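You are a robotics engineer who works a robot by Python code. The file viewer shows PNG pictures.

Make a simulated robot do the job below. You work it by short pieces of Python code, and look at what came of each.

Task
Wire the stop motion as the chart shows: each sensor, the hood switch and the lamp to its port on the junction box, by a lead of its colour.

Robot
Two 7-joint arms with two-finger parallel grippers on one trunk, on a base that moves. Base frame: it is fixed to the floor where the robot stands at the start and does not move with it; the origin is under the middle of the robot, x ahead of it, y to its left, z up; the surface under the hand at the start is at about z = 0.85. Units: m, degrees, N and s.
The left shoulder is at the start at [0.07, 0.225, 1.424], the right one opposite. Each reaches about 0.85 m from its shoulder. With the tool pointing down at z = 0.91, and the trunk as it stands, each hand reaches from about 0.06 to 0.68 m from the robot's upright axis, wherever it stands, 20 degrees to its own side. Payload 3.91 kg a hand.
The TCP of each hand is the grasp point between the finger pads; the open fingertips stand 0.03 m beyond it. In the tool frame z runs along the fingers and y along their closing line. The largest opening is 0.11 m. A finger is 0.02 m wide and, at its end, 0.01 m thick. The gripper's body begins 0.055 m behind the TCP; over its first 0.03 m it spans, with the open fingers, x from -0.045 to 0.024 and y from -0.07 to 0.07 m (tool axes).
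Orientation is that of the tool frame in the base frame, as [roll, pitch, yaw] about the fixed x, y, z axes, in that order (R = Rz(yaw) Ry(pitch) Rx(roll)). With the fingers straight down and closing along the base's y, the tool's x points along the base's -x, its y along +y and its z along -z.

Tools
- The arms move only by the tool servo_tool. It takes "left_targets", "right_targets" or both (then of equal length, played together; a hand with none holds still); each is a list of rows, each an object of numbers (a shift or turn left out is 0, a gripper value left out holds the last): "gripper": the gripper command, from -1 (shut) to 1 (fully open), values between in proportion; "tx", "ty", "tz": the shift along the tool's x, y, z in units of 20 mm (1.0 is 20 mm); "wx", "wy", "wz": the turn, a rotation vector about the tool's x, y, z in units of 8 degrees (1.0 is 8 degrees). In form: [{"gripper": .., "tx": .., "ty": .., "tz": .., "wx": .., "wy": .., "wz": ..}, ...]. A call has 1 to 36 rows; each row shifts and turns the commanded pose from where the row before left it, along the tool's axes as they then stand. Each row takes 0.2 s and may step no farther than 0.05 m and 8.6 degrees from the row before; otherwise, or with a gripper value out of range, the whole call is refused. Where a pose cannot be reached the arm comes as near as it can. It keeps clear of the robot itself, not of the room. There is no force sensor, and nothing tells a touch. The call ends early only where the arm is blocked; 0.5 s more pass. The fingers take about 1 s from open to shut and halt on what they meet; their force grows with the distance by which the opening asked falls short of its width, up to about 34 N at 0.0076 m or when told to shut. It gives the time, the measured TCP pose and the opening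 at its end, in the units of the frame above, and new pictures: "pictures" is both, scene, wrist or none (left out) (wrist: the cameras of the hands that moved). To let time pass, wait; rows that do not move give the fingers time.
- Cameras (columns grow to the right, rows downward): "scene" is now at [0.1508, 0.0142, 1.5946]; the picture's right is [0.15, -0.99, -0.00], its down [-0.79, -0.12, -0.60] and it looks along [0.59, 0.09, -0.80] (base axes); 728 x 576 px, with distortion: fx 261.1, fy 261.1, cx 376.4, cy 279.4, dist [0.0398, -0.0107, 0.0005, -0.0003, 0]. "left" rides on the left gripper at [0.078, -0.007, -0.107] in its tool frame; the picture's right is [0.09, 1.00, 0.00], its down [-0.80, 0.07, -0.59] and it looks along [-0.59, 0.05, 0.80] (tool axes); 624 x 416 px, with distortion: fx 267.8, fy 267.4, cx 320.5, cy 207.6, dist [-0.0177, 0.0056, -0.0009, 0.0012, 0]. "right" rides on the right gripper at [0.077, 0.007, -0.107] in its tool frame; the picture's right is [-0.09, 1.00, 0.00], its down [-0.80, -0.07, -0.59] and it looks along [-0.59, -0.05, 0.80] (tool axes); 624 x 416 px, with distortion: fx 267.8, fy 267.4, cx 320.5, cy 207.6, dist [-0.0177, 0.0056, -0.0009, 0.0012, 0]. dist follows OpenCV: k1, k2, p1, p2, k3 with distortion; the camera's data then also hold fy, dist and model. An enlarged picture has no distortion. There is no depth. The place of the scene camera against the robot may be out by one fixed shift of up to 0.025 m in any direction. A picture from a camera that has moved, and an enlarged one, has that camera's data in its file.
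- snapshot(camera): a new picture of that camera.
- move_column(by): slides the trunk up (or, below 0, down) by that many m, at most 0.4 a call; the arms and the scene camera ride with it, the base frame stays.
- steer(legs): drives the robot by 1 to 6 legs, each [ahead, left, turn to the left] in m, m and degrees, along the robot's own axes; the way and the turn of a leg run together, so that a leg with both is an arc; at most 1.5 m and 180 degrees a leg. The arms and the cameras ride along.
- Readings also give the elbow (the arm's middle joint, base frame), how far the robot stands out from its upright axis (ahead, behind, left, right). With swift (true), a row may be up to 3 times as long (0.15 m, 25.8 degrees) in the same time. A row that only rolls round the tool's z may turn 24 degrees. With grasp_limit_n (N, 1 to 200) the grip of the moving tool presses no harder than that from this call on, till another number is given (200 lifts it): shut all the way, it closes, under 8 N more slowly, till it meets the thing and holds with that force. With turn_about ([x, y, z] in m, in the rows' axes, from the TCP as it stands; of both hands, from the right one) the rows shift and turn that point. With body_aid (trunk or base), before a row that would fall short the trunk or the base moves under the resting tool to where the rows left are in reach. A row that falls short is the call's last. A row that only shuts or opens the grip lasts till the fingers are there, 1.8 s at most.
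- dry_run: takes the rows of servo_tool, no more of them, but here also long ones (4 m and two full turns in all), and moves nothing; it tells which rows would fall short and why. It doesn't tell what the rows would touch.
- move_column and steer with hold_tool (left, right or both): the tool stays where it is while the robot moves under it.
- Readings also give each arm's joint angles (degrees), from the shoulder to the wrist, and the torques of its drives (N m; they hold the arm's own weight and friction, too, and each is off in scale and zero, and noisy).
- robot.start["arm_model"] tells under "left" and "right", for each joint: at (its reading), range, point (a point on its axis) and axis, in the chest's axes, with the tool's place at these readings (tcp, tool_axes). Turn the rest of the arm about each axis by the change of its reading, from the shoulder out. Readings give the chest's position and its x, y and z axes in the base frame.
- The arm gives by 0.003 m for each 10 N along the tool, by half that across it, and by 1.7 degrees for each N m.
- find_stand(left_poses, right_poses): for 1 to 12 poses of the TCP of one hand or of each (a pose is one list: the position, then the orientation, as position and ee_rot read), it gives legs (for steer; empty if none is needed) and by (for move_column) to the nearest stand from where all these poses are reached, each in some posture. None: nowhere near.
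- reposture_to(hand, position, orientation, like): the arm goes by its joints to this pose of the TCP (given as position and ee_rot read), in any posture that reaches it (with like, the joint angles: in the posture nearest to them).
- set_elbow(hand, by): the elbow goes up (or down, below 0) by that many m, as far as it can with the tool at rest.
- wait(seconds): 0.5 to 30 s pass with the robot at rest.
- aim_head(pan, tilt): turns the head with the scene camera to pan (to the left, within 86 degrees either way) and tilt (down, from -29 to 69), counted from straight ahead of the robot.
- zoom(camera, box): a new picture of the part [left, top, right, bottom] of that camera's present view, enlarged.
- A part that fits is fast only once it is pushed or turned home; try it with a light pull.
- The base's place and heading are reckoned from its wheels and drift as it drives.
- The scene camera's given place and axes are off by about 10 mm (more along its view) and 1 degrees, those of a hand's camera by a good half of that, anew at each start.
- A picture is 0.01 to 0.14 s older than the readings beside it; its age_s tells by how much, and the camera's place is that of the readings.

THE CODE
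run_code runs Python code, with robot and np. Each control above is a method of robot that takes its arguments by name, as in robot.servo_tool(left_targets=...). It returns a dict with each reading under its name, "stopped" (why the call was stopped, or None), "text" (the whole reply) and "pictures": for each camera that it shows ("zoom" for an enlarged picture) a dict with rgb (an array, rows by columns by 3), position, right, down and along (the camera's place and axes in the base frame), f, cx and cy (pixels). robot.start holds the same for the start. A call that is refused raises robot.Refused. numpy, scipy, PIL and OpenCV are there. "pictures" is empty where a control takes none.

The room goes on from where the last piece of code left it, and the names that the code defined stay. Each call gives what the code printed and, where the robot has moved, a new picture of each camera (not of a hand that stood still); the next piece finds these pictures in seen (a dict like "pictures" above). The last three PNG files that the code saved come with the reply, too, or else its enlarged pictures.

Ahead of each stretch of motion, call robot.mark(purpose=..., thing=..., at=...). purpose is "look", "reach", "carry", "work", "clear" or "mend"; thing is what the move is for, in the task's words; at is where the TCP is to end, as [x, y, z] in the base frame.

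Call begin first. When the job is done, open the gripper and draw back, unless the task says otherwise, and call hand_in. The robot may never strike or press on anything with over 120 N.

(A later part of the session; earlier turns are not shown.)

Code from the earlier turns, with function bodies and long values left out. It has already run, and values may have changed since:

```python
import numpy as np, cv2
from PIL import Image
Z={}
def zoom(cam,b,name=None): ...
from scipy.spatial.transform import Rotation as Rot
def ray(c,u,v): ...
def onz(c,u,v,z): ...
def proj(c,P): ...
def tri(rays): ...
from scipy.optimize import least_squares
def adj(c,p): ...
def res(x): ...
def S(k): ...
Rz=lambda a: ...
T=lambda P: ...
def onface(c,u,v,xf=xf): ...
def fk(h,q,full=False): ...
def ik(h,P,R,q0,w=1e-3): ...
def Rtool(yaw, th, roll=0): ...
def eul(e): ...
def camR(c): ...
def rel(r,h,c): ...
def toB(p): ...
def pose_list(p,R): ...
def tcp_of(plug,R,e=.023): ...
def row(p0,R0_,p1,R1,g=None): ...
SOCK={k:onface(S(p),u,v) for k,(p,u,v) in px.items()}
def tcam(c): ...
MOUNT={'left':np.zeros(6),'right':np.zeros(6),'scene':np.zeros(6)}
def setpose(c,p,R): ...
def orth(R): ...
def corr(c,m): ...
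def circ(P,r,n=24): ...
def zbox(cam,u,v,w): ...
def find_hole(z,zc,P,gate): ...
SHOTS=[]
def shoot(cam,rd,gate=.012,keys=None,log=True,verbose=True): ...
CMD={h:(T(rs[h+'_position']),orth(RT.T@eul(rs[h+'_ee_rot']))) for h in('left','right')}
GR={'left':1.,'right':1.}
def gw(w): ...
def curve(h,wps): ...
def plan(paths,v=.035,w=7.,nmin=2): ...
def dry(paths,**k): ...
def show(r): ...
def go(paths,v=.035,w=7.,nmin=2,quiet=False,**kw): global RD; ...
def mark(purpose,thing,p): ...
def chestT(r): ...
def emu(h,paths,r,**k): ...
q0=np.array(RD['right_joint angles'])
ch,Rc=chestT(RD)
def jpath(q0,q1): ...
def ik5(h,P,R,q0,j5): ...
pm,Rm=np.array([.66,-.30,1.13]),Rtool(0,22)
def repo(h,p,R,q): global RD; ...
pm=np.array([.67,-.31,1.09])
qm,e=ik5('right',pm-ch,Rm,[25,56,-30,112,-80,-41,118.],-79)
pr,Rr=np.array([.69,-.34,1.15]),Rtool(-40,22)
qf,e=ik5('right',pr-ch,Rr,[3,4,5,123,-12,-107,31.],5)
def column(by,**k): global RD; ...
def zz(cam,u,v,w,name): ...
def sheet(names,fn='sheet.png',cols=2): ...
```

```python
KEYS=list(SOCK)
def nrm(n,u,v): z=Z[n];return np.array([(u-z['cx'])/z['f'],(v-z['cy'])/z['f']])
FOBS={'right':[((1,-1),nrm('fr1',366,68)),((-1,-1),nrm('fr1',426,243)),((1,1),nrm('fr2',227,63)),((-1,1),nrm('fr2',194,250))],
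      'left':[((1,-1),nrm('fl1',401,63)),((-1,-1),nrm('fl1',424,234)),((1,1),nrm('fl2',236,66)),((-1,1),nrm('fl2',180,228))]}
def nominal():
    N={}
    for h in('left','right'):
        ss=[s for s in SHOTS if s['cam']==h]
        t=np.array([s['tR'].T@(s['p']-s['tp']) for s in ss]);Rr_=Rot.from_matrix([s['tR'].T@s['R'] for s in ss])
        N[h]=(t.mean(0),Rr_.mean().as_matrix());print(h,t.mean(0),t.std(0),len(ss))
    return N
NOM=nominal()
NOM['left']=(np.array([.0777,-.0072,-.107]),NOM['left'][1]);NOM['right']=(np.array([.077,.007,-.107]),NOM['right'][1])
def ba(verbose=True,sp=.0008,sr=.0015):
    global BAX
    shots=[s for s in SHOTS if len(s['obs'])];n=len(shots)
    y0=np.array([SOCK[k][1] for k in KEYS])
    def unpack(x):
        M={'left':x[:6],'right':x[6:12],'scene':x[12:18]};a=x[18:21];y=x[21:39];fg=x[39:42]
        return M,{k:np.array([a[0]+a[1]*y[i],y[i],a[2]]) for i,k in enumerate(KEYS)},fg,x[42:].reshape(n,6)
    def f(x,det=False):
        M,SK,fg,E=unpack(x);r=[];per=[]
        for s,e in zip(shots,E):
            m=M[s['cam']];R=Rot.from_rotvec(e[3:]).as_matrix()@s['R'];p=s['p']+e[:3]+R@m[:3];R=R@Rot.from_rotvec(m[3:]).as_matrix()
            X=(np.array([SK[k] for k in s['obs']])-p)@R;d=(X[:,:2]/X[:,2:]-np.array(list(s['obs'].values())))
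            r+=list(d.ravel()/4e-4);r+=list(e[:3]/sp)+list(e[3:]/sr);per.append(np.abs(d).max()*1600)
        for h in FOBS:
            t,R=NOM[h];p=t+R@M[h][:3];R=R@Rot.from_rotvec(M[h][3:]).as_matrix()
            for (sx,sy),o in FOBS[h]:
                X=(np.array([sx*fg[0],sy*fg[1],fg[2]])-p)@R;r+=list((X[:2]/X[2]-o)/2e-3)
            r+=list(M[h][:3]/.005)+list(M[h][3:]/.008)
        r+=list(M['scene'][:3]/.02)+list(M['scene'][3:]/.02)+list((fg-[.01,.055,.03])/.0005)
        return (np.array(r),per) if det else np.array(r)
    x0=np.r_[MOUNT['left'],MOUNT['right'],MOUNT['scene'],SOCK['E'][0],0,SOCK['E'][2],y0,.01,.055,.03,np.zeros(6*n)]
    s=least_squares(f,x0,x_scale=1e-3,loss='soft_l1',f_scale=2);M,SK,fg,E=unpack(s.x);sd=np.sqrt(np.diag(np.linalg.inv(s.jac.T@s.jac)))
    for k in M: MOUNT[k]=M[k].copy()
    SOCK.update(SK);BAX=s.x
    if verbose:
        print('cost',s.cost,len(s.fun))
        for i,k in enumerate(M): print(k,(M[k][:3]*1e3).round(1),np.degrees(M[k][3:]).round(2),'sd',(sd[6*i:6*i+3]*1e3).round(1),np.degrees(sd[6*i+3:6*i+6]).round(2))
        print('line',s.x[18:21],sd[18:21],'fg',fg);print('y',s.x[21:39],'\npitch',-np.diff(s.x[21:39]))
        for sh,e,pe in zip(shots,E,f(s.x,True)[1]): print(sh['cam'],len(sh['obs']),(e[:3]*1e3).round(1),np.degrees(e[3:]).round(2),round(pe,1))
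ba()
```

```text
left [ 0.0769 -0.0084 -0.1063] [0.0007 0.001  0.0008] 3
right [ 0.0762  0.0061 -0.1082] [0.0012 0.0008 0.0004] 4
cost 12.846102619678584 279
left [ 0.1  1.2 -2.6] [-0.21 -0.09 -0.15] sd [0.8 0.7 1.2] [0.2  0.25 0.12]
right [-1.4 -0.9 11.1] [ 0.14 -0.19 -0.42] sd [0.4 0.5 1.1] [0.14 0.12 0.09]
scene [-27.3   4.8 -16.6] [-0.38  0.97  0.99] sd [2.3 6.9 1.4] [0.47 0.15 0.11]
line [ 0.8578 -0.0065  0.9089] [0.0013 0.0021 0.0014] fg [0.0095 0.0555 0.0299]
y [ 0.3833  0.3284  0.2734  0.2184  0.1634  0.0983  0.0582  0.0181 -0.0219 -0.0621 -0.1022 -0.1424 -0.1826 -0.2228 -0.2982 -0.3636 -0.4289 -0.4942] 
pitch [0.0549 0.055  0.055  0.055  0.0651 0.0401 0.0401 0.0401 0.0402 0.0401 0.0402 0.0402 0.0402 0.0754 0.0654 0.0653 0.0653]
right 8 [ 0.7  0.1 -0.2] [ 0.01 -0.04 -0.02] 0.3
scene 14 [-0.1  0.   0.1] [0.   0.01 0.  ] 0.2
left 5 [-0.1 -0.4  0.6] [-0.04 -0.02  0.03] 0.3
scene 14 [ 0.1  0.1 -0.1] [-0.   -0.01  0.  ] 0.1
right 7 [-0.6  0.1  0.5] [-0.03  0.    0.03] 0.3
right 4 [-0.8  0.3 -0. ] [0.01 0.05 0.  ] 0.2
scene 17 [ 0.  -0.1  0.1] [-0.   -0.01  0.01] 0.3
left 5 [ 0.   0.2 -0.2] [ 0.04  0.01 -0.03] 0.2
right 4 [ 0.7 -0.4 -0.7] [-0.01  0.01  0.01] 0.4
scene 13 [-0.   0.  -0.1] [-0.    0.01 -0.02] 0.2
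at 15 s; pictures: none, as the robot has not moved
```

```python
PAT=dict(zip(KEYS,np.r_[0.445-.055*np.arange(5),.16-.04*np.arange(9),-.235-.065*np.arange(4)]))
def ba(verbose=True,sp=.0008,sr=.0015,last=None):
    global LINE
    shots=[s for s in SHOTS if len(s['obs'])]
    if last: shots=shots[:10]+shots[10:][-last:]
    n=len(shots)
    def unpack(x):
        M={'left':x[:6],'right':x[6:12],'scene':x[12:18]};a=x[18:22];fg=x[22:25]
        return M,{k:np.array([a[0]-np.sin(a[3])*PAT[k],a[1]+np.cos(a[3])*PAT[k],a[2]]) for k in KEYS},fg,x[25:].reshape(n,6)
    def f(x,det=False):
        M,SK,fg,E=unpack(x);r=[];per=[];RE=Rot.from_rotvec(E[:,3:]).as_matrix();RM={k:Rot.from_rotvec(M[k][3:]).as_matrix() for k in M}
        for s,e,Re in zip(shots,E,RE):
            m=M[s['cam']];R=Re@s['R'];p=s['p']+e[:3]+R@m[:3];R=R@RM[s['cam']]
            X=(np.array([SK[k] for k in s['obs']])-p)@R;d=(X[:,:2]/X[:,2:]-np.array(list(s['obs'].values())))
            r+=list(d.ravel()/4e-4);r+=list(e[:3]/sp)+list(e[3:]/sr);per.append(np.abs(d).max()*1600)
        for h in FOBS:
            t,R=NOM[h];p=t+R@M[h][:3];R=R@RM[h]
            for (sx,sy),o in FOBS[h]:
                X=(np.array([sx*fg[0],sy*fg[1],fg[2]])-p)@R;r+=list((X[:2]/X[2]-o)/2e-3)
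            r+=list(M[h][:3]/.006)+list(M[h][3:]/.008)
        r+=list(M['scene'][:3]/.02)+list(M['scene'][3:]/.02)+list((fg-[.01,.055,.03])/.0005)
        return (np.array(r),per) if det else np.array(r)
    x0=np.r_[MOUNT['left'],MOUNT['right'],MOUNT['scene'],SOCK['E'],0,.01,.055,.03,np.zeros(6*n)]
    s=least_squares(f,x0,x_scale=1e-3,loss='soft_l1',f_scale=2);M,SK,fg,E=unpack(s.x);sd=np.sqrt(np.diag(np.linalg.inv(s.jac.T@s.jac)))
    for k in M: MOUNT[k]=M[k].copy()
    SOCK.update(SK);LINE=s.x[18:22]
    for sh,e in zip(shots,E): sh['e']=e
    if verbose:
        print('cost',s.cost,len(s.fun))
        for i,k in enumerate(M): print(k,(M[k][:3]*1e3).round(1),np.degrees(M[k][3:]).round(2),'sd',(sd[6*i:6*i+3]*1e3).round(1),np.degrees(sd[6*i+3:6*i+6]).round(2))
        print('line',LINE,sd[18:22],'fg',fg)
        for sh,e,pe in list(zip(shots,E,f(s.x,True)[1]))[-12:]: print(sh['cam'],len(sh['obs']),(e[:3]*1e3).round(1),np.degrees(e[3:]).round(2),round(pe,1))
ba()
def truecam(s,z=None):
    e=s.get('e',np.zeros(6));c=setpose(z if z is not None else s['pic'],s['p']+e[:3],Rot.from_rotvec(e[3:]).as_matrix()@s['R']);return corr(c,MOUNT[s['cam']])
LAST={s['cam']:s for s in SHOTS}
zz('scene',480,275,122,'s1');zz('scene',330,260,122,'s2');zz('right',520,110,104,'s3');zz('left',65,50,130,'s4')
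sheet(['s1','s2','s3','s4'])
```

```text
cost 15.080365322247735 279
left [ 0.6  1.1 -3.9] [-0.33 -0.25 -0.19] sd [0.6 0.6 0.9] [0.16 0.17 0.12]
right [-1.3 -0.7 10.4] [ 0.17 -0.25 -0.35] sd [0.3 0.5 0.9] [0.13 0.11 0.07]
scene [-24.    4.9 -16.5] [-0.37  0.8   1.09] sd [1.3 6.7 1. ] [0.46 0.09 0.09]
line [ 0.857  -0.0628  0.9105  0.0041] [0.0007 0.0005 0.0009 0.0014] fg [0.0096 0.0558 0.0298]
right 8 [ 1.1  0.1 -0.8] [ 0.04 -0.03 -0.04] 0.3
scene 14 [-0.1  0.   0.1] [ 0.    0.01 -0.01] 0.2
left 5 [-0.4 -0.7  1. ] [-0.04 -0.02  0.02] 0.3
scene 14 [ 0.1  0.  -0. ] [-0.   -0.   -0.01] 0.2
right 7 [-0.2  0.5  0.3] [-0.02 -0.01  0.03] 0.3
right 4 [-1.   0.3 -0.2] [ 0.02  0.07 -0.  ] 0.1
scene 17 [ 0.1 -0.2 -0. ] [ 0.   -0.    0.01] 0.3
left 5 [ 0.  -0.1  0.2] [ 0.04 -0.01 -0.03] 0.2
right 4 [ 0.5 -0.2 -0.4] [-0.02  0.    0.01] 0.5
scene 13 [ 0.   0.1 -0. ] [-0.  0. -0.] 0.2
at 15 s; pictures: sheet.png
```

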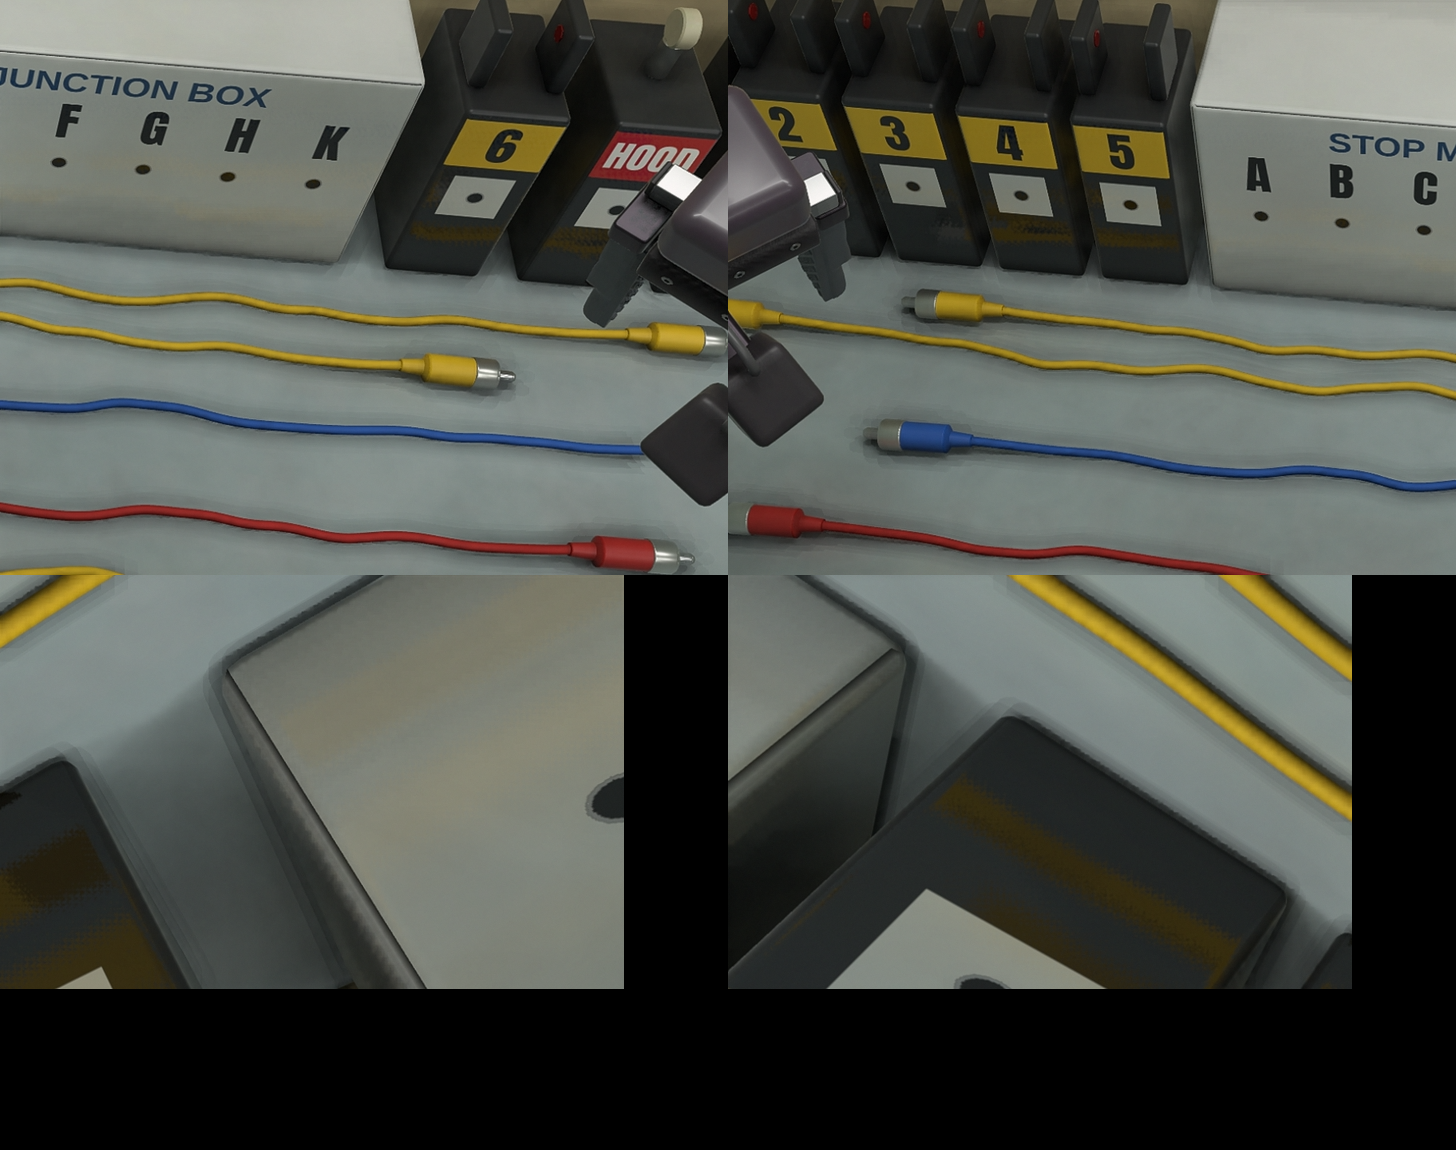

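```python
cr=truecam(LAST['right'],Z['p1']);cs=truecam(LAST['scene'],Z['s1'])
def mid(c,a,b):
    o,d1=ray(c,*a);_,d2=ray(c,*b);d=d1+d2;return (o,d/np.linalg.norm(d)),np.arccos(d1@d2)/2
tip=tri([ray(cr,146,309),ray(cs,515,378)]);print('tip',tip)
for nm,a,b in [('front',((176,237),(222,308)),((499,362),(496,390))),('bound',((238,191),(279,269)),((480,359),(476,389))),('rear',((367,101),(414,182)),((428,353),(424,383))),('relief',((467,69),(481,103)),((402,360),(401,372)))]:
    r1,h1=mid(cr,*a);r2,h2=mid(cs,*b);P,e=tri([r1,r2]);print(nm,P,np.round(e,4),'r',np.sin(h1)*np.linalg.norm(P-r1[0]),np.sin(h2)*np.linalg.norm(P-r2[0]),'s',np.linalg.norm(P-tip[0]))
def onfaceT(c,u,v):
    o,d=ray(c,u,v);n=np.array([np.cos(LINE[3]),np.sin(LINE[3]),0]);return o+d*((LINE[:3]-o)@n)/(d@n)
print(onfaceT(truecam(LAST['right'],Z['s3']),228,95),onfaceT(truecam(LAST['right'],Z['s3']),385,0),onfaceT(truecam(LAST['left'],Z['s4']),166,76),onfaceT(truecam(LAST['left'],Z['s4']),60,0),onfaceT(truecam(LAST['left'],Z['s4']),420,222))
```

```text
tip (array([ 0.7929, -0.3255,  0.8597]), [np.float64(0.0003889378256148181), np.float64(0.00038893782561476195)])
front [ 0.7895 -0.3151  0.8643] [0.0002 0.0002] r 0.006605742693754656 0.006608272877333255 s 0.011890085971204072
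bound [ 0.7868 -0.3045  0.8676] [0. 0.] r 0.006566152847724411 0.007067363949804653 s 0.023242098498882147
rear [ 0.7944 -0.285   0.8585] [0.0001 0.0001] r 0.006947260132544259 0.007196058793037262 s 0.04061036865692411
relief [ 0.7928 -0.2727  0.8606] [0.0003 0.0003] r 0.0025805340133527566 0.002856876368265378 s 0.05283143772007805
[ 0.8578 -0.2507  0.8542] [ 0.8577 -0.2285  0.8534] [0.8563 0.1261 0.8559] [0.8563 0.1123 0.8544] [0.8561 0.1607 0.8522]
at 15 s; pictures: none, as the robot has not moved
```

```python
def chroma(rgb,col):
    f=cv2.GaussianBlur(rgb.astype(np.float32),(0,0),.7);R,G,B=f[...,0],f[...,1],f[...,2]
    return {'y':np.minimum(R,G*1.2)-B,'r':R-np.maximum(G,B),'b':B-(R+G)/2,'g':G-(R+B)/2}[col]
def edges(z,col,thr=None):
    c=chroma(z['rgb'],col);hi=np.percentile(c[c>15],60) if (c>15).sum()>30 else 100
    loc=cv2.dilate(c,np.ones((7,7),np.uint8));lo=cv2.erode(c,np.ones((7,7),np.uint8))
    m=(c>(loc+np.minimum(lo,8))/2)&(loc>.3*hi)&(c>.15*hi);d=c-(loc+np.minimum(lo,8))/2
    P=[]
    for ax in(0,1):
        a=(slice(None,-1),slice(None)) if ax==0 else (slice(None),slice(None,-1));b=(slice(1,None),slice(None)) if ax==0 else (slice(None),slice(1,None))
        k=(m[a]!=m[b])&(np.minimum(lo[a],lo[b])<.2*hi);yy,xx=np.nonzero(k);t=np.clip(d[a][k]/(d[a][k]-d[b][k]+1e-9),0,1)
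        P.append(np.stack([xx+t*(ax==1),yy+t*(ax==0)],1))
    return np.vstack(P)
ANG=np.linspace(0,2*np.pi,40,endpoint=False)
def pproj(c,P):
    X=(P-c['position'])@camR(c);return X[:,:2]/X[:,2:]*c['f']+[c['cx'],c['cy']]
def ring(B,a,s,r):
    e1=np.cross(a,[.01,.02,1]);e1/=np.linalg.norm(e1);e2=np.cross(a,e1)
    return B+a*s+r*(np.outer(np.cos(ANG),e1)+np.outer(np.sin(ANG),e2))
def hull(p): return p[cv2.convexHull(p.astype(np.float32),returnPoints=False)[:,0]]
def sdpoly(Hh,Q):
    e=np.roll(Hh,-1,0)-Hh;n=np.stack([e[:,1],-e[:,0]],1);n/=np.linalg.norm(n,axis=1)[:,None]+1e-12
    if (Hh.mean(0)-Hh[0])@n[0]>0: n=-n
    return (Q@n.T-(Hh*n).sum(1)).max(1)
DIM=np.array([.007,.020,.002,.004,.011,.003])  # rb Lb Ls r1 Lr r2
def hulls(c,B,a,D):
    rs_=[pproj(c,ring(B,a,s,r)) for s,r in [(0,D[0]),(-D[1],D[0]),(-D[1]-D[2],D[0]*.8),(-D[1]-D[2],D[3]),(-D[1]-D[2]-D[4],D[5]),(-D[1]-D[2]-D[4],.0022),(-D[1]-D[2]-D[4]-.004,.0022)]]
    return [hull(np.vstack(rs_[:3])),hull(np.vstack(rs_[3:5])),hull(np.vstack(rs_[5:7]))],hull(rs_[0])
def sdplug(c,B,a,D,Q):
    Hs,disc=hulls(c,B,a,D);sd=np.min([sdpoly(h,Q) for h in Hs],0)
    if (c['position']-B)@a>0: sd=np.maximum(sd,-sdpoly(disc,Q))
    return sd
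def avec(yaw,pit): return np.array([np.cos(yaw)*np.cos(pit),np.sin(yaw)*np.cos(pit),np.sin(pit)])
def overlay(c,B,a,Q=None,D=None):
    D=DIM if D is None else D;im=np.clip(c['rgb']*1.3,0,255).astype(np.uint8).copy()
    if Q is not None:
        for q in Q: im[int(round(q[1])),int(round(q[0]))]=(0,255,255)
    Hs,disc=hulls(c,B,a,D);Hs=Hs[:2]+[hull(pproj(c,np.vstack([ring(B,a,0,D[0]),ring(B,a,LC,D[0]*.95)]))),hull(pproj(c,np.vstack([ring(B,a,LC,.0022),ring(B,a,LC+LP,.0018)])))]
    for h in Hs: cv2.polylines(im,[np.round(h*16).astype(np.int32)],True,(255,0,255),1,cv2.LINE_AA,4)
    return im
LC,LP=.010,.010
views={'2R':([('right','p1'),('scene','s1')],'y',[.7925,-.305,.858,-np.pi/2]),'4R':([('right','p2'),('scene','s1')],'r',[.702,-.367,.858,-np.pi/2]),'1L':([('left','p3'),('scene','s2')],'y',[.821,.259,.858,np.pi/2])}
V={k:[(truecam(LAST[c],Z[n]),edges(Z[n],col)) for c,n in v] for k,(v,col,_) in views.items()}
x=np.r_[DIM,np.concatenate([np.r_[v[2],0] for v in views.values()])]
for gate in(.006,.003,.0012,.0006):
    sel=[]
    for i,k in enumerate(V):
        p=x[6+5*i:11+5*i]
        for c,Q in V[k]:
            g=gate*c['f']/np.linalg.norm(p[:3]-c['position']);sel.append((i,c,Q[np.abs(sdplug(c,p[:3],avec(*p[3:]),x[:6],Q))<max(g,1.5)]))
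    f=lambda x:np.concatenate([sdplug(c,x[6+5*i:9+5*i],avec(*x[9+5*i:11+5*i]),x[:6],Q) for i,c,Q in sel])
    s=least_squares(f,x,loss='cauchy',f_scale=gate*1200,x_scale=np.r_[[1e-3]*6,[1e-3,1e-3,1e-3,.05,.05]*3],max_nfev=40);x=s.x
print(x[:6],x[6:].reshape(3,5),np.std(s.fun))
sheet([overlay(c,x[6+5*i:9+5*i],avec(*x[9+5*i:11+5*i]),Q,x[:6]) for i,c,Q in sel[:1]+sel[2:3]+sel[4:6]])
```

```text
[0.0068 0.0208 0.001  0.0042 0.0183 0.0014] [[ 0.7942 -0.3057  0.8584 -1.577  -0.0075]
 [ 0.7042 -0.3671  0.8588 -1.54   -0.0015]
 [ 0.8251  0.2612  0.8572  1.55   -0.0174]] 1.149049814668345
at 15 s; pictures: sheet.png
```

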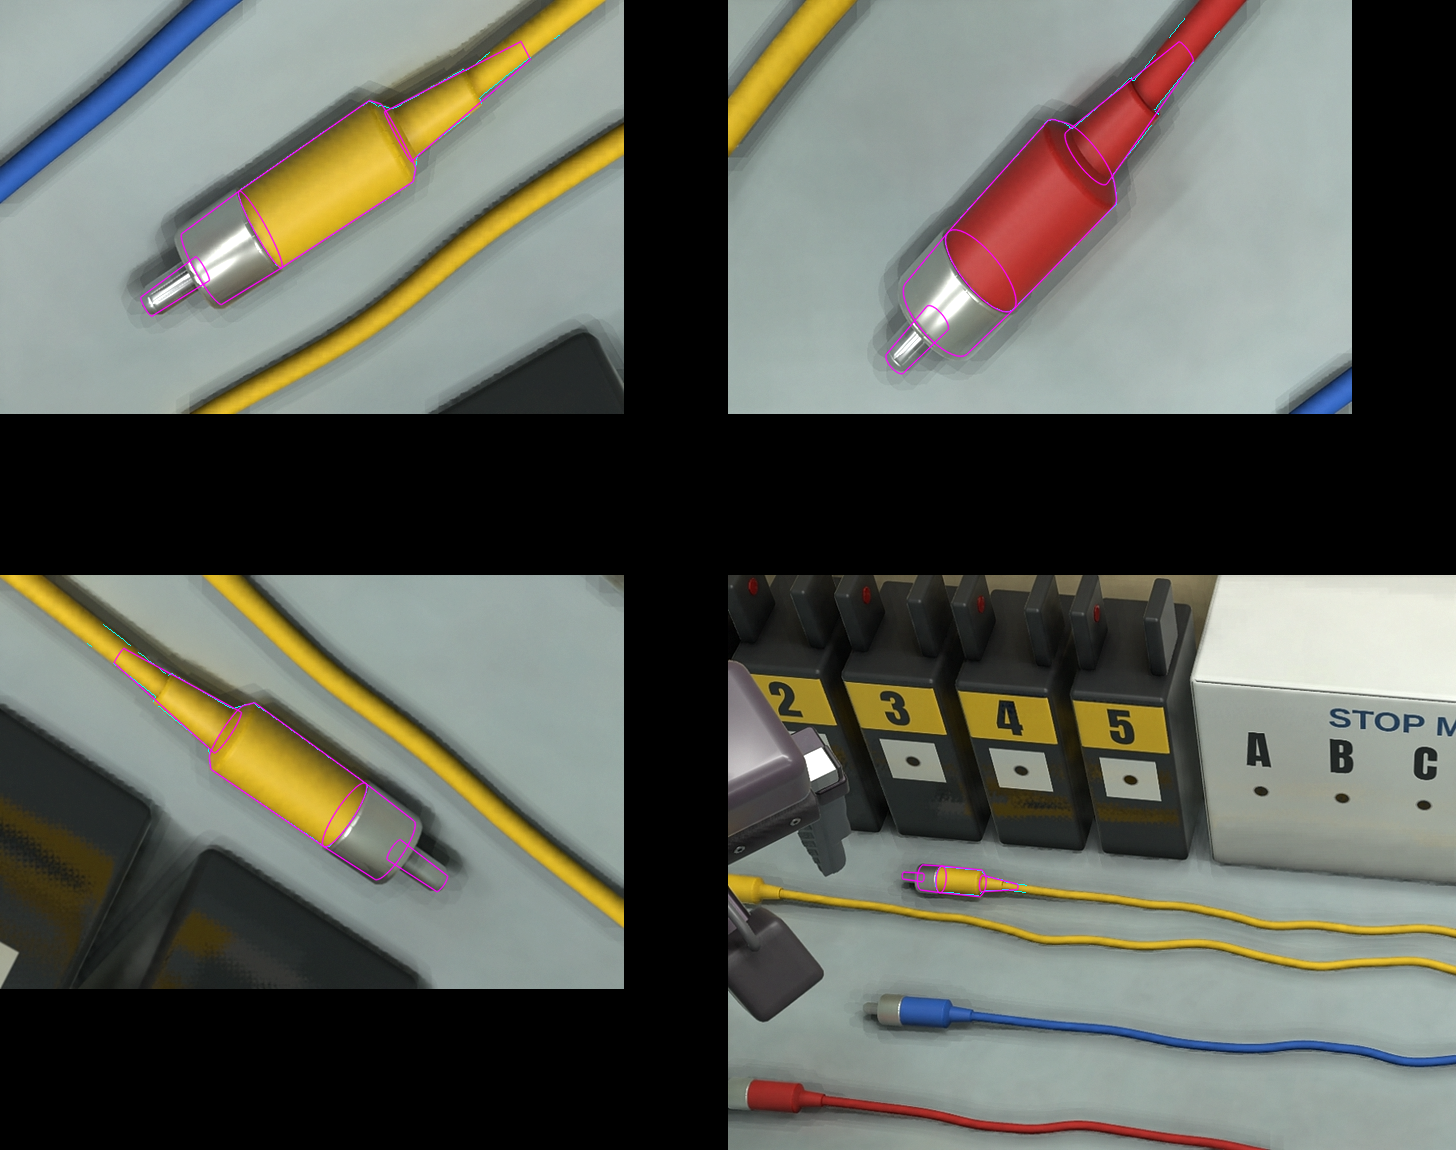

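```python
x[:6]=[.0069,.021,.001,.0042,.0112,.0026]
def hulls(c,B,a,D):
    rs_=[pproj(c,ring(B,a,s,r)) for s,r in [(0,D[0]),(-D[1],D[0]),(-D[1]-D[2],D[0]*.8),(-D[1]-D[2],D[3]),(-D[1]-D[2]-D[4],D[5]),(-D[1]-D[2]-D[4],.002),(-D[1]-D[2]-D[4]-.004,.002)]]
    return [hull(np.vstack(rs_[:3])),hull(np.vstack(rs_[3:5])),hull(np.vstack(rs_[5:7]))],hull(rs_[0])
for gate in(.0008,.0005,.0004):
    sel=[]
    for i,k in enumerate(V):
        p=x[6+5*i:11+5*i]
        for c,Q in V[k]:
            g=gate*c['f']/np.linalg.norm(p[:3]-c['position']);sel.append((i,c,Q[np.abs(sdplug(c,p[:3],avec(*p[3:]),x[:6],Q))<max(g,1.5)]))
    f=lambda x:np.r_[np.concatenate([sdplug(c,x[6+5*i:9+5*i],avec(*x[9+5*i:11+5*i]),x[:6],Q) for i,c,Q in sel]),(x[4]-.0112)/.0002]
    s=least_squares(f,x,loss='cauchy',f_scale=.5,x_scale=np.r_[[1e-3]*6,[1e-3,1e-3,1e-3,.05,.05]*3],max_nfev=40);x=s.x
print(x[:6]*1e3,x[6:].reshape(3,5),np.std(s.fun))
DIM=x[:6].copy();LC,LP=.011,.009;ZP=.8577
def fitplug(vs,x0,sig,gates=(.008,.004,.0015,.0006)):
    x=np.array(x0,float)
    for gate in gates:
        sel=[]
        for c,Q in vs:
            k=c['f']/np.linalg.norm(x[:3]-c['position']);sel.append((c,Q[np.abs(sdplug(c,x[:3],avec(*x[3:]),DIM,Q))<max(gate*k,1.5)],k))
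        f=lambda y:np.r_[np.concatenate([(lambda d,sg:np.sign(d)*np.sqrt(np.log1p((d/sg)**2)))(sdplug(c,y[:3],avec(*y[3:]),DIM,Q),max(gate*k/6,.6))*.25 for c,Q,k in sel]),(y-x0)/sig]
        s=least_squares(f,x,x_scale=[1e-3,1e-3,1e-3,.05,.05],max_nfev=30);x=s.x
    return x,sel,[(len(Q),round(float(np.median(np.abs(sdplug(c,x[:3],avec(*x[3:]),DIM,Q)))),2) if len(Q) else None) for c,Q,k in sel]
def viewat(cam,P,col,span=.075):
    s=LAST[cam];c=truecam(s);u,v=proj(c,P)[0];W=728 if cam=='scene' else 624
    z=zbox(cam,u,v,max(W/6,1.5*span*c['f']/((P-c['position'])@c['along'])));z=truecam(s,z);return z,edges(z,col)
COL=dict(zip('123456789','yybryyyyg'))
PLUG={'1L':[.825,.261],'2L':[.806,.372],'3L':[.741,.255],'4L':[.687,.312],'5L':[.656,.232],'6L':[.592,.292],'7L':[.534,.381],'8L':[.491,.305],'9L':[.451,.341],
'1R':[.826,-.417],'2R':[.794,-.306],'3R':[.762,-.422],'4R':[.704,-.367],'5R':[.668,-.446],'6R':[.590,-.386],'7R':[.534,-.298],'8R':[.482,-.374],'9R':[.442,-.339]}
PLUG={k:np.r_[v,ZP,np.pi/2*(1 if k[1]=='L' else -1),0] for k,v in PLUG.items()}
def locate(k,cams,sig=(.01,.01,.0006,.2,.02),**kw):
    x0=PLUG[k].copy();x0[2]=ZP;x0[4]=0;vs=[viewat(c,x0[:3]-avec(*x0[3:])*.008,COL[k[0]]) for c in cams]
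    x,sel,q=fitplug(vs,x0,np.array(sig),**kw);PLUG[k]=x;print(k,x[:3],np.degrees(x[3:]).round(1),q)
    return overlay(sel[0][0],x[:3],avec(*x[3:]),sel[0][1])
ims=[locate(k,c) for k,c in [('2L',['left']),('1L',['left','scene']),('3L',['left','scene']),('2R',['right','scene']),('1R',['right']),('3R',['right'])]]
sheet(ims,cols=3)
```

```text
[ 6.8368 20.8518  1.0146  3.9695 11.0334  2.8543] [[ 0.7942 -0.3058  0.8584 -1.586  -0.003 ]
 [ 0.7042 -0.3671  0.8586 -1.5415 -0.01  ]
 [ 0.8254  0.2613  0.8568  1.5567 -0.0199]] 0.4826845838853899
2L [0.8072 0.3723 0.8572] [88.9  0.1] [(587, 0.27)]
1L [0.8249 0.2612 0.8573] [89.7 -0.5] [(803, 0.32), (206, 0.47)]
3L [0.7429 0.2552 0.8573] [91.6  0.1] [(817, 0.23), (209, 0.44)]
2R [ 0.7947 -0.3059  0.8578] [-90.8  -0.3] [(763, 0.09), (215, 0.39)]
1R [ 0.8278 -0.4174  0.857 ] [-89.7   0.1] [(601, 0.36)]
3R [ 0.763  -0.4229  0.8575] [-88.   -0.2] [(672, 0.12)]
at 15 s; pictures: sheet.png
```

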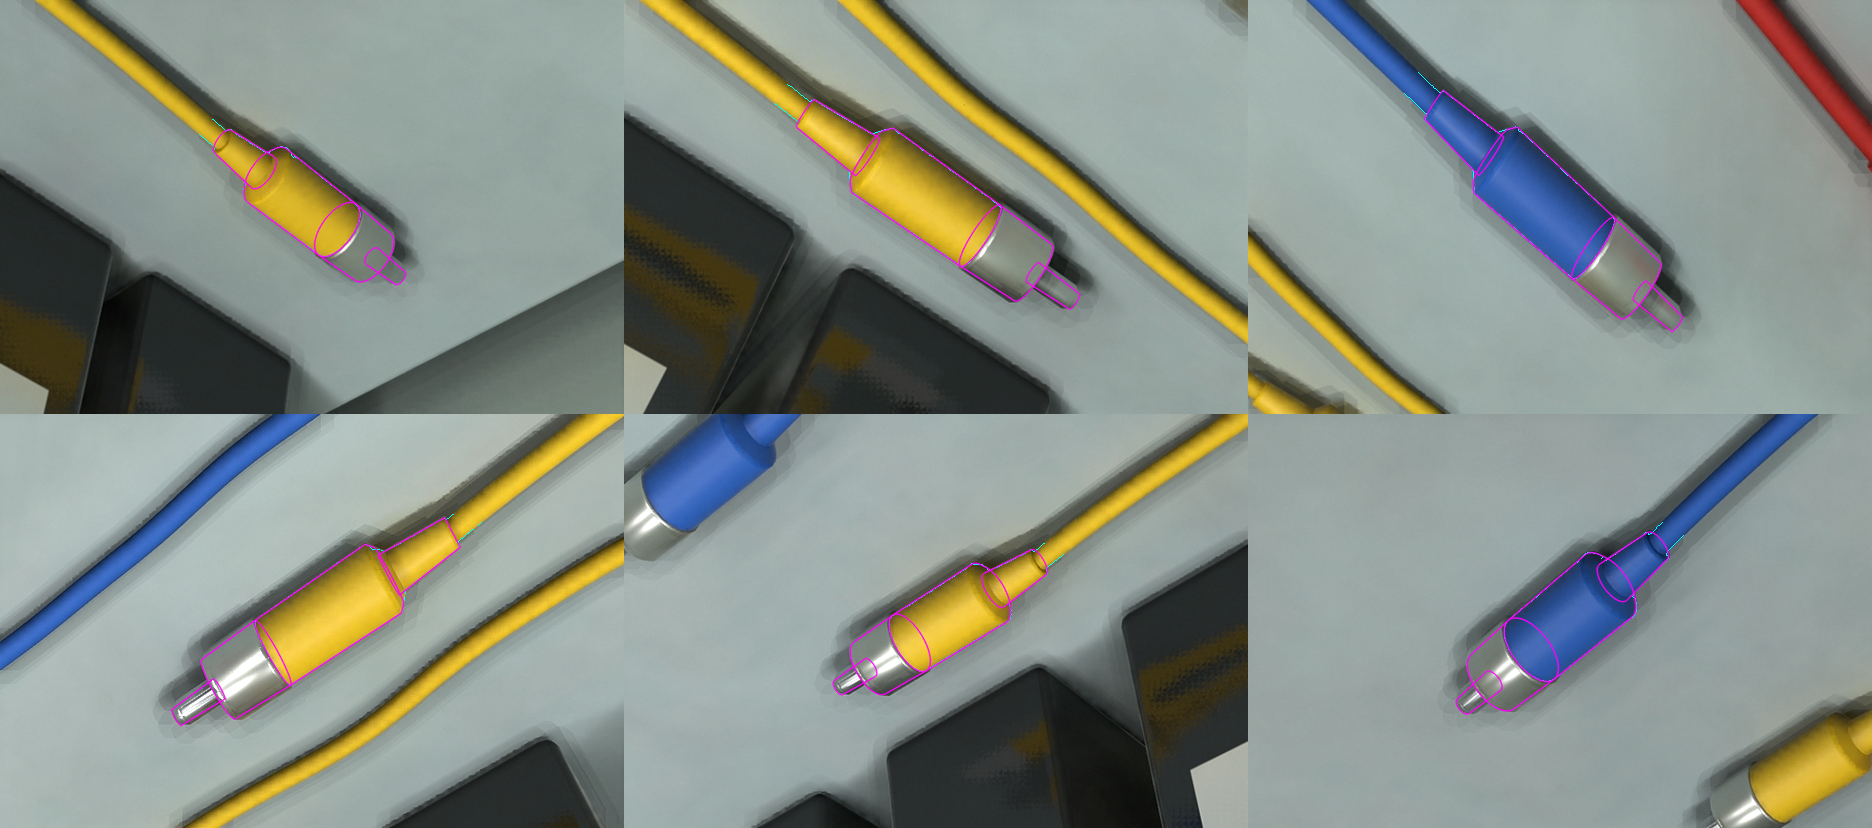

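```python
def HE(h):
    t,R=NOM[h];m=MOUNT[h];return t+R@m[:3],R@Rot.from_rotvec(m[3:]).as_matrix()
def toolcam(h,z): return setpose(z,*HE(h))
def toolpose(s):
    c=truecam(s);t,R=HE(s['cam']);Rt=camR(c)@R.T;return c['position']-Rt@t,Rt
for h in('left','right'): print(h,HE(h)[0],toolpose(LAST[h])[0],CMD[h][0])
zz('right',70,330,180,'b1');zz('right',560,310,180,'b2');zz('scene',545,270,122,'b3');zz('scene',262,255,122,'b4')
def box_edges(lo,hi):
    c=np.array([[x,y,z] for x in(lo[0],hi[0]) for y in(lo[1],hi[1]) for z in(lo[2],hi[2])])
    return [(c[i],c[j]) for i in range(8) for j in range(i) if (c[i]!=c[j]).sum()==1]
def drawbox(c,p,R,boxes):
    im=np.clip(c['rgb']*1.8,0,255).astype(np.uint8)
    for lo,hi in boxes:
        for a,b in box_edges(lo,hi):
            q=pproj(c,p+np.array([a,b])@R.T);cv2.line(im,tuple(np.round(q[0]).astype(int).tolist()),tuple(np.round(q[1]).astype(int).tolist()),(0,255,0),1)
    return im
BX=[([-.02,-.06,-.067],[.02,.06,-.055]),([-.045,-.06,-.092],[.024,.06,-.067])]
sheet([drawbox(toolcam('right',Z[n]),np.zeros(3),np.eye(3),BX) for n in('b1','b2')]+[drawbox(truecam(LAST['scene'],Z[n]),*toolpose(LAST[h]),BX) for n,h in(('b3','right'),('b4','left'))])
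```

```text
left [ 0.0792 -0.0067 -0.1108] [0.679  0.2888 1.0147] [0.68  0.29  1.015]
right [ 0.0715  0.0053 -0.0982] [ 0.6893 -0.3407  1.017 ] [ 0.69  -0.34   1.015]
at 15 s; pictures: sheet.png
```

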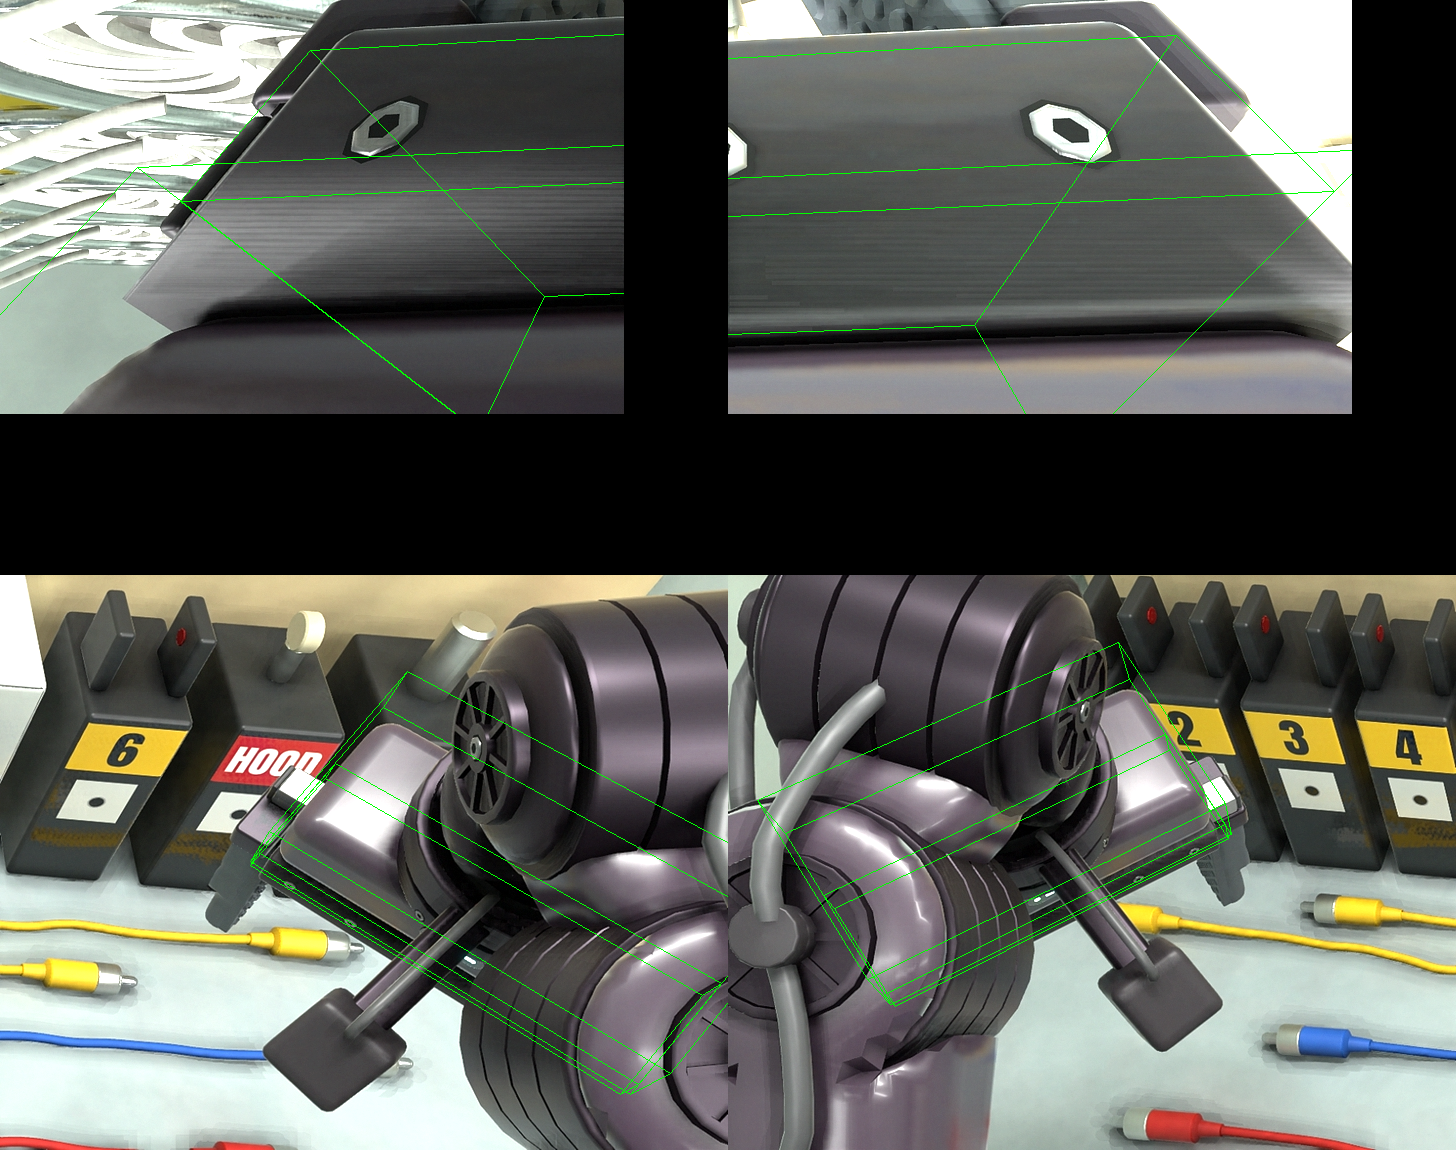

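```python
TH=22.;ZT=.8505;YW=.44
def xface(y): return LINE[0]-np.tan(LINE[3])*(np.array(y)-LINE[1])
def handpts(w):
    bx=[([-.021,-.058,-.07],[.021,.058,-.055]),([-.045,-.058,-.092],[.024,.058,-.066]),([-.045,-.045,-.15],[.045,.045,-.092]),([.06,-.025,-.135],[.1,.025,-.095])]
    fg=[([-.01,w/2,0],[.01,w/2+.01,.03]),([-.01,-w/2-.01,0],[.01,-w/2,.03]),([-.01,w/2,-.055],[.01,w/2+.016,0]),([-.01,-w/2-.016,-.055],[.01,-w/2,0])]
    return np.array([[x,y,z] for lo,hi in bx+fg for x in(lo[0],hi[0]) for y in(lo[1],hi[1]) for z in(lo[2],(lo[2]+hi[2])/2,hi[2])])
def trace(paths,**k):
    o,e=plan(paths,**k);out={}
    for h in paths:
        p,R=CMD[h];out[h]=[]
        for x in o[h+'_targets']:
            p=p+R@np.array([x['tx'],x['ty'],x['tz']])*.02;R=R@Rot.from_rotvec(np.radians(8)*np.array([x['wx'],x['wy'],x['wz']])).as_matrix()
            out[h].append((p,R,(x['gripper']+1)*.055))
    return out
def clear(paths,**k):
    tr=trace(paths,**k)
    for h in tr:
        c=[]
        for p,R,w in tr[h]:
            P=p+handpts(w)@R.T;dx=xface(P[:,1])-P[:,0]
            c.append([np.minimum(np.maximum(dx,P[:,2]-.982),np.maximum(dx+.012,P[:,2]-1.03)).min(),P[:,2].min()-ZT,YW-P[:,1].max()])
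        print(h,'clear mm panel/table/wall',(np.min(c,0)*1e3).round(1),end=' | ')
    print(dry(paths,**k))
def single(s,cmdprior=True):
    h=s['cam'];m=MOUNT[h];RM=Rot.from_rotvec(m[3:]).as_matrix()
    if h!='scene':
        t,Rn=NOM[h];e2=np.r_[s['tp']+s['tR']@t-s['p'],Rot.from_matrix(s['tR']@Rn@s['R'].T).as_rotvec()]
    def f(e):
        R=Rot.from_rotvec(e[3:]).as_matrix()@s['R'];p=s['p']+e[:3]+R@m[:3];R=R@RM;r=list(e[:3]/.0008)+list(e[3:]/.0012)
        if h!='scene': r+=list((e-e2)[:3]/.001)+list((e-e2)[3:]/.0025)
        if s['obs']:
            X=(np.array([SOCK[k] for k in s['obs']])-p)@R;r+=list((X[:,:2]/X[:,2:]-np.array(list(s['obs'].values()))).ravel()/5e-4)
        return np.array(r)
    q=least_squares(f,np.zeros(6),x_scale=1e-3,loss='soft_l1',f_scale=2);s['e']=q.x;return q
def observe(h,keys=None,anchor=True,gate=.005):
    s=shoot(h,RD,gate,keys=keys,verbose=False);q=single(s);LAST[h]=s
    if h!='scene':
        p,R=toolpose(s);print(h,'sees',list(s['obs']),'e',(s['e'][:3]*1e3).round(1),'cost %.1f'%q.cost,'tool-cmd',((p-CMD[h][0])*1e3).round(1),np.degrees(Rot.from_matrix(R@CMD[h][1].T).as_rotvec()).round(2))
        if anchor: CMD[h]=(p,R)
    return s
def grasp_pose(k,dx=0,dz=0,th=TH,roll=0,s0=-.009,yaw=None):
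    x=PLUG[k];yaw=np.degrees(x[3]) if yaw is None else yaw;R=Rtool(yaw,th,roll)
    tip=x[:3]+avec(x[3],0)*s0+[dx,0,0];tip[2]=ZT+.001+.01*np.sin(np.radians(th))+dz
    return tip-.03*R[:,2],R
for h in('left','right'): CMD[h]=toolpose(LAST[h])
gl=grasp_pose('2L',dx=xface(.36)-.064-PLUG['2L'][0],yaw=90.2);gr=grasp_pose('2R',dx=xface(-.3)-.064-PLUG['2R'][0],yaw=-89.8)
up=lambda g,dz,dx=0,dy=0:(g[0]+[dx,dy,dz],g[1])
P={'left':[(*up(gl,.075,-.03),gw(.06)),(*up(gl,.03),gw(.054))],'right':[(*up(gr,.075,-.03),gw(.04)),(*up(gr,.03),gw(.026))]}
print(gl[0],gr[0]);clear(P)
```

```text
[0.7912 0.3521 0.8831] [ 0.7941 -0.2856  0.8831]
left clear mm panel/table/wall [ 6.2 31.  63.5] | right clear mm panel/table/wall [  5.8  31.  581.3] | (10, 'right hand would fall short: row 4, 5 (row 4: joint 6 at its end (1 is at the shoulder); short by 0.006 m and 3.0 degrees; another posture of the arm reaches the last pose; with body_aid the robot looks for a place from which the rows are in reach)')
at 15 s; pictures: scene
```

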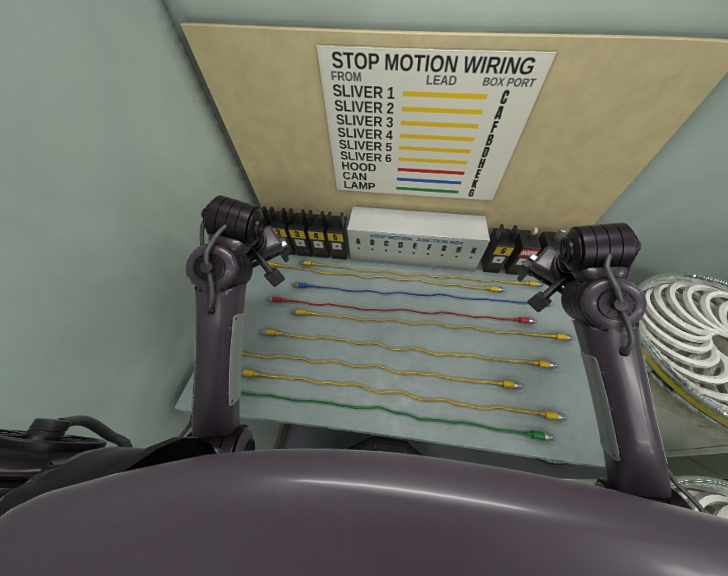

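```python
P={'left':[(up(gl,.055,-.03)[0],Rtool(80,TH),gw(.06)),(*up(gl,.03),gw(.054))],'right':[(up(gr,.05,-.03,-.015)[0],Rtool(-76,TH),gw(.04)),(*up(gr,.03),gw(.026))]}
clear(P)
mark('reach','yellow lead plugs',gl[0])
go(P)
observe('left');observe('right')
sheet([locate('2L',['left']),locate('2R',['right'])])
```

```text
left clear mm panel/table/wall [ 6.2 31.  57.8] | right clear mm panel/table/wall [  5.8  31.  582.2] | (9, 'every row is in reach')
left [0.7911 0.354  0.9142] err mm [-0.1  1.9  1.1] deg [-0.2 -0.2  0.2] w 0.0539 q [27.8, 21.2, -7.6, 73.1, 2.5, -98.8, 85.3] elb [0.43 0.28 1.05]
right [ 0.7928 -0.286   0.9119] err mm [-1.3 -0.4 -1.2] deg [-0.   0.5  0.1] w 0.026 q [33.8, 12.3, -31.0, 72.2, 19.7, -106.4, 89.6] elb [ 0.45 -0.33  1.05]
t 18.6 chest [ 0.2128 -0.0532  1.2896] stopped None
left sees ['1'] e [ 0.6 -0.3  0.8] cost 2.8 tool-cmd [ 1.3  1.7 -0.1] [-0.2  -0.14  0.06]
right sees ['K', '6', 'HOOD'] e [-0.6 -0.2 -0.1] cost 2.5 tool-cmd [-0.1 -1.7 -1.2] [-0.02  0.46  0.04]
2L [0.8071 0.3724 0.8577] [89. -0.] [(540, 0.16)]
2R [ 0.7951 -0.3055  0.8582] [-90.8   0.3] [(393, 0.14)]
at 19 s; pictures: scene, right, left, sheet.png
```

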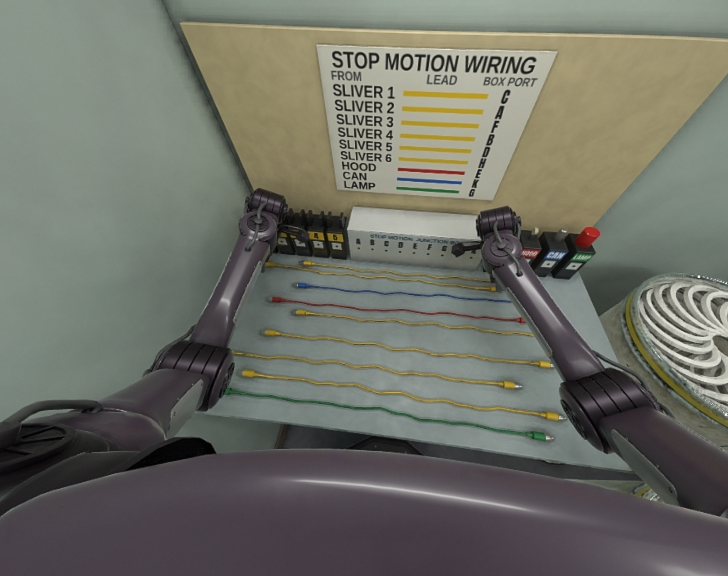

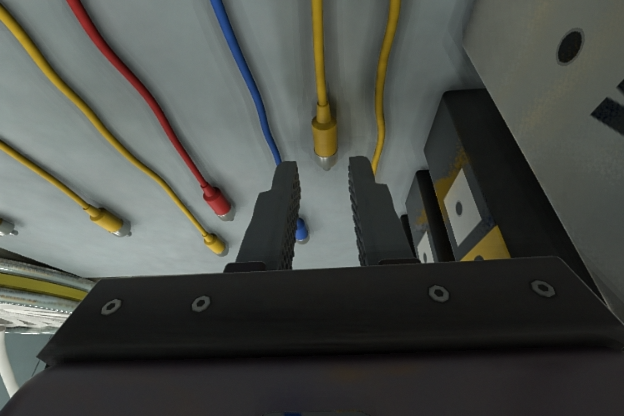

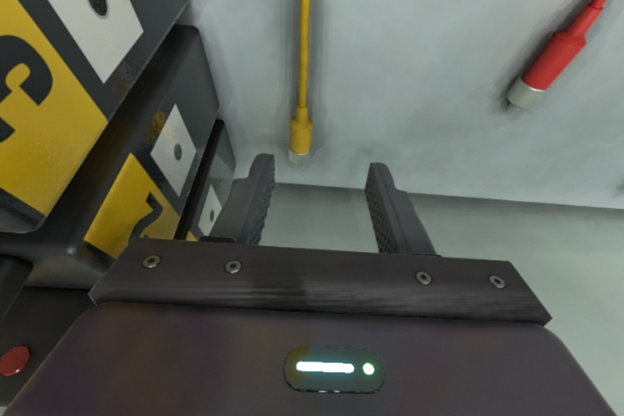

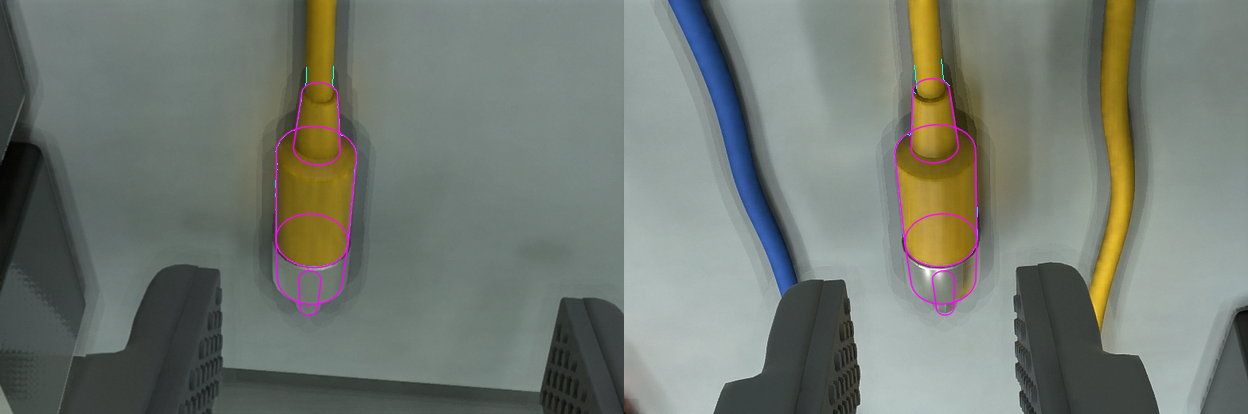

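```python
def grip(ws,**kw):
    global RD
    o={h+'_targets':[{'gripper':gw(w)}] for h,w in ws.items()};RD=robot.servo_tool(**o,**kw)
    for h,w in ws.items(): GR[h]=gw(w)
    show(RD)
gl=grasp_pose('2L',dx=xface(.36)-.064-PLUG['2L'][0],yaw=90.2);gr=grasp_pose('2R',dx=xface(-.3)-.064-PLUG['2R'][0],yaw=-89.8)
P={'left':[gl],'right':[gr]};clear(P,v=.015)
mark('reach','yellow lead plugs',gl[0])
go(P,v=.015)
grip({'left':0,'right':0})
HELD={}
def held_nom(th=TH,s0=-.009):
    R=Rtool(0,th);tip=np.array([s0,0,ZT+.001+.01*np.sin(np.radians(th))-.8574]);return -(tip-.03*R[:,2]),th
def measure_held(h,col,sig=(.002,.0004,.0012,.02,.05),th=TH,gates=(.004,.002,.001,.0006)):
    # plug frame: x along nominal plug axis, origin at the TCP
    R=Rtool(0,th);t,Rc=HE(h);x0=HELD[h] if h in HELD else np.r_[held_nom(th)[0],0,0]
    c=setpose(LAST[h]['pic'],R@t,R@Rc);u,v=proj(c,x0[:3]-[.008,0,0])[0]
    z=setpose(zbox(h,u,v,130),R@t,R@Rc);x,sel,q=fitplug([(z,edges(z,col))],x0,np.array(sig),gates)
    print(h,'held: d vs nominal',((x[:3]-held_nom(th)[0])*1e3).round(2),np.degrees(x[3:]).round(1),q);HELD[h]=x
    return overlay(z,x[:3],avec(*x[3:]),sel[0][1])
sheet([measure_held('left','y'),measure_held('right','y')])
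```

```text
left clear mm panel/table/wall [ 5.4  1.  66.2] | right clear mm panel/table/wall [  5.5   1.  581.9] | (3, 'every row is in reach')
left [0.7888 0.3521 0.8842] err mm [-2.4 -0.1  1.1] deg [-0.2 -0.2  0.2] w 0.0539 q [26.8, 20.6, -8.6, 70.0, 3.3, -94.9, 86.0] elb [0.42 0.28 1.05]
right [ 0.7956 -0.2837  0.8818] err mm [ 1.5  1.5 -1.3] deg [ 0.1 -0.4  0. ] w 0.026 q [32.8, 10.9, -31.2, 68.5, 20.4, -101.5, 90.2] elb [ 0.45 -0.33  1.05]
t 20.2 chest [ 0.2128 -0.0532  1.2896] stopped None
left [0.7886 0.3521 0.884 ] err mm [-2.6 -0.1  0.9] deg [-0.1  0.1  0.3] w 0.0131 q [26.9, 20.6, -8.5, 69.9, 3.3, -94.9, 85.9] elb [0.42 0.27 1.05]
right [ 0.7958 -0.2822  0.882 ] err mm [ 1.7  3.  -1.1] deg [ 0.1 -0.3 -0.1] w 0.0133 q [32.9, 10.8, -31.3, 68.3, 20.4, -101.6, 90.3] elb [ 0.45 -0.33  1.05]
t 21.4 chest [ 0.2128 -0.0532  1.2896] stopped None
left held: d vs nominal [ 0.57 -0.    0.  ] [0.2 1. ] [(824, 0.62)]
right held: d vs nominal [ 2.73 -0.22  0.15] [0.  1.5] [(636, 0.47)]
at 21 s; pictures: scene, right, left, sheet.png
```

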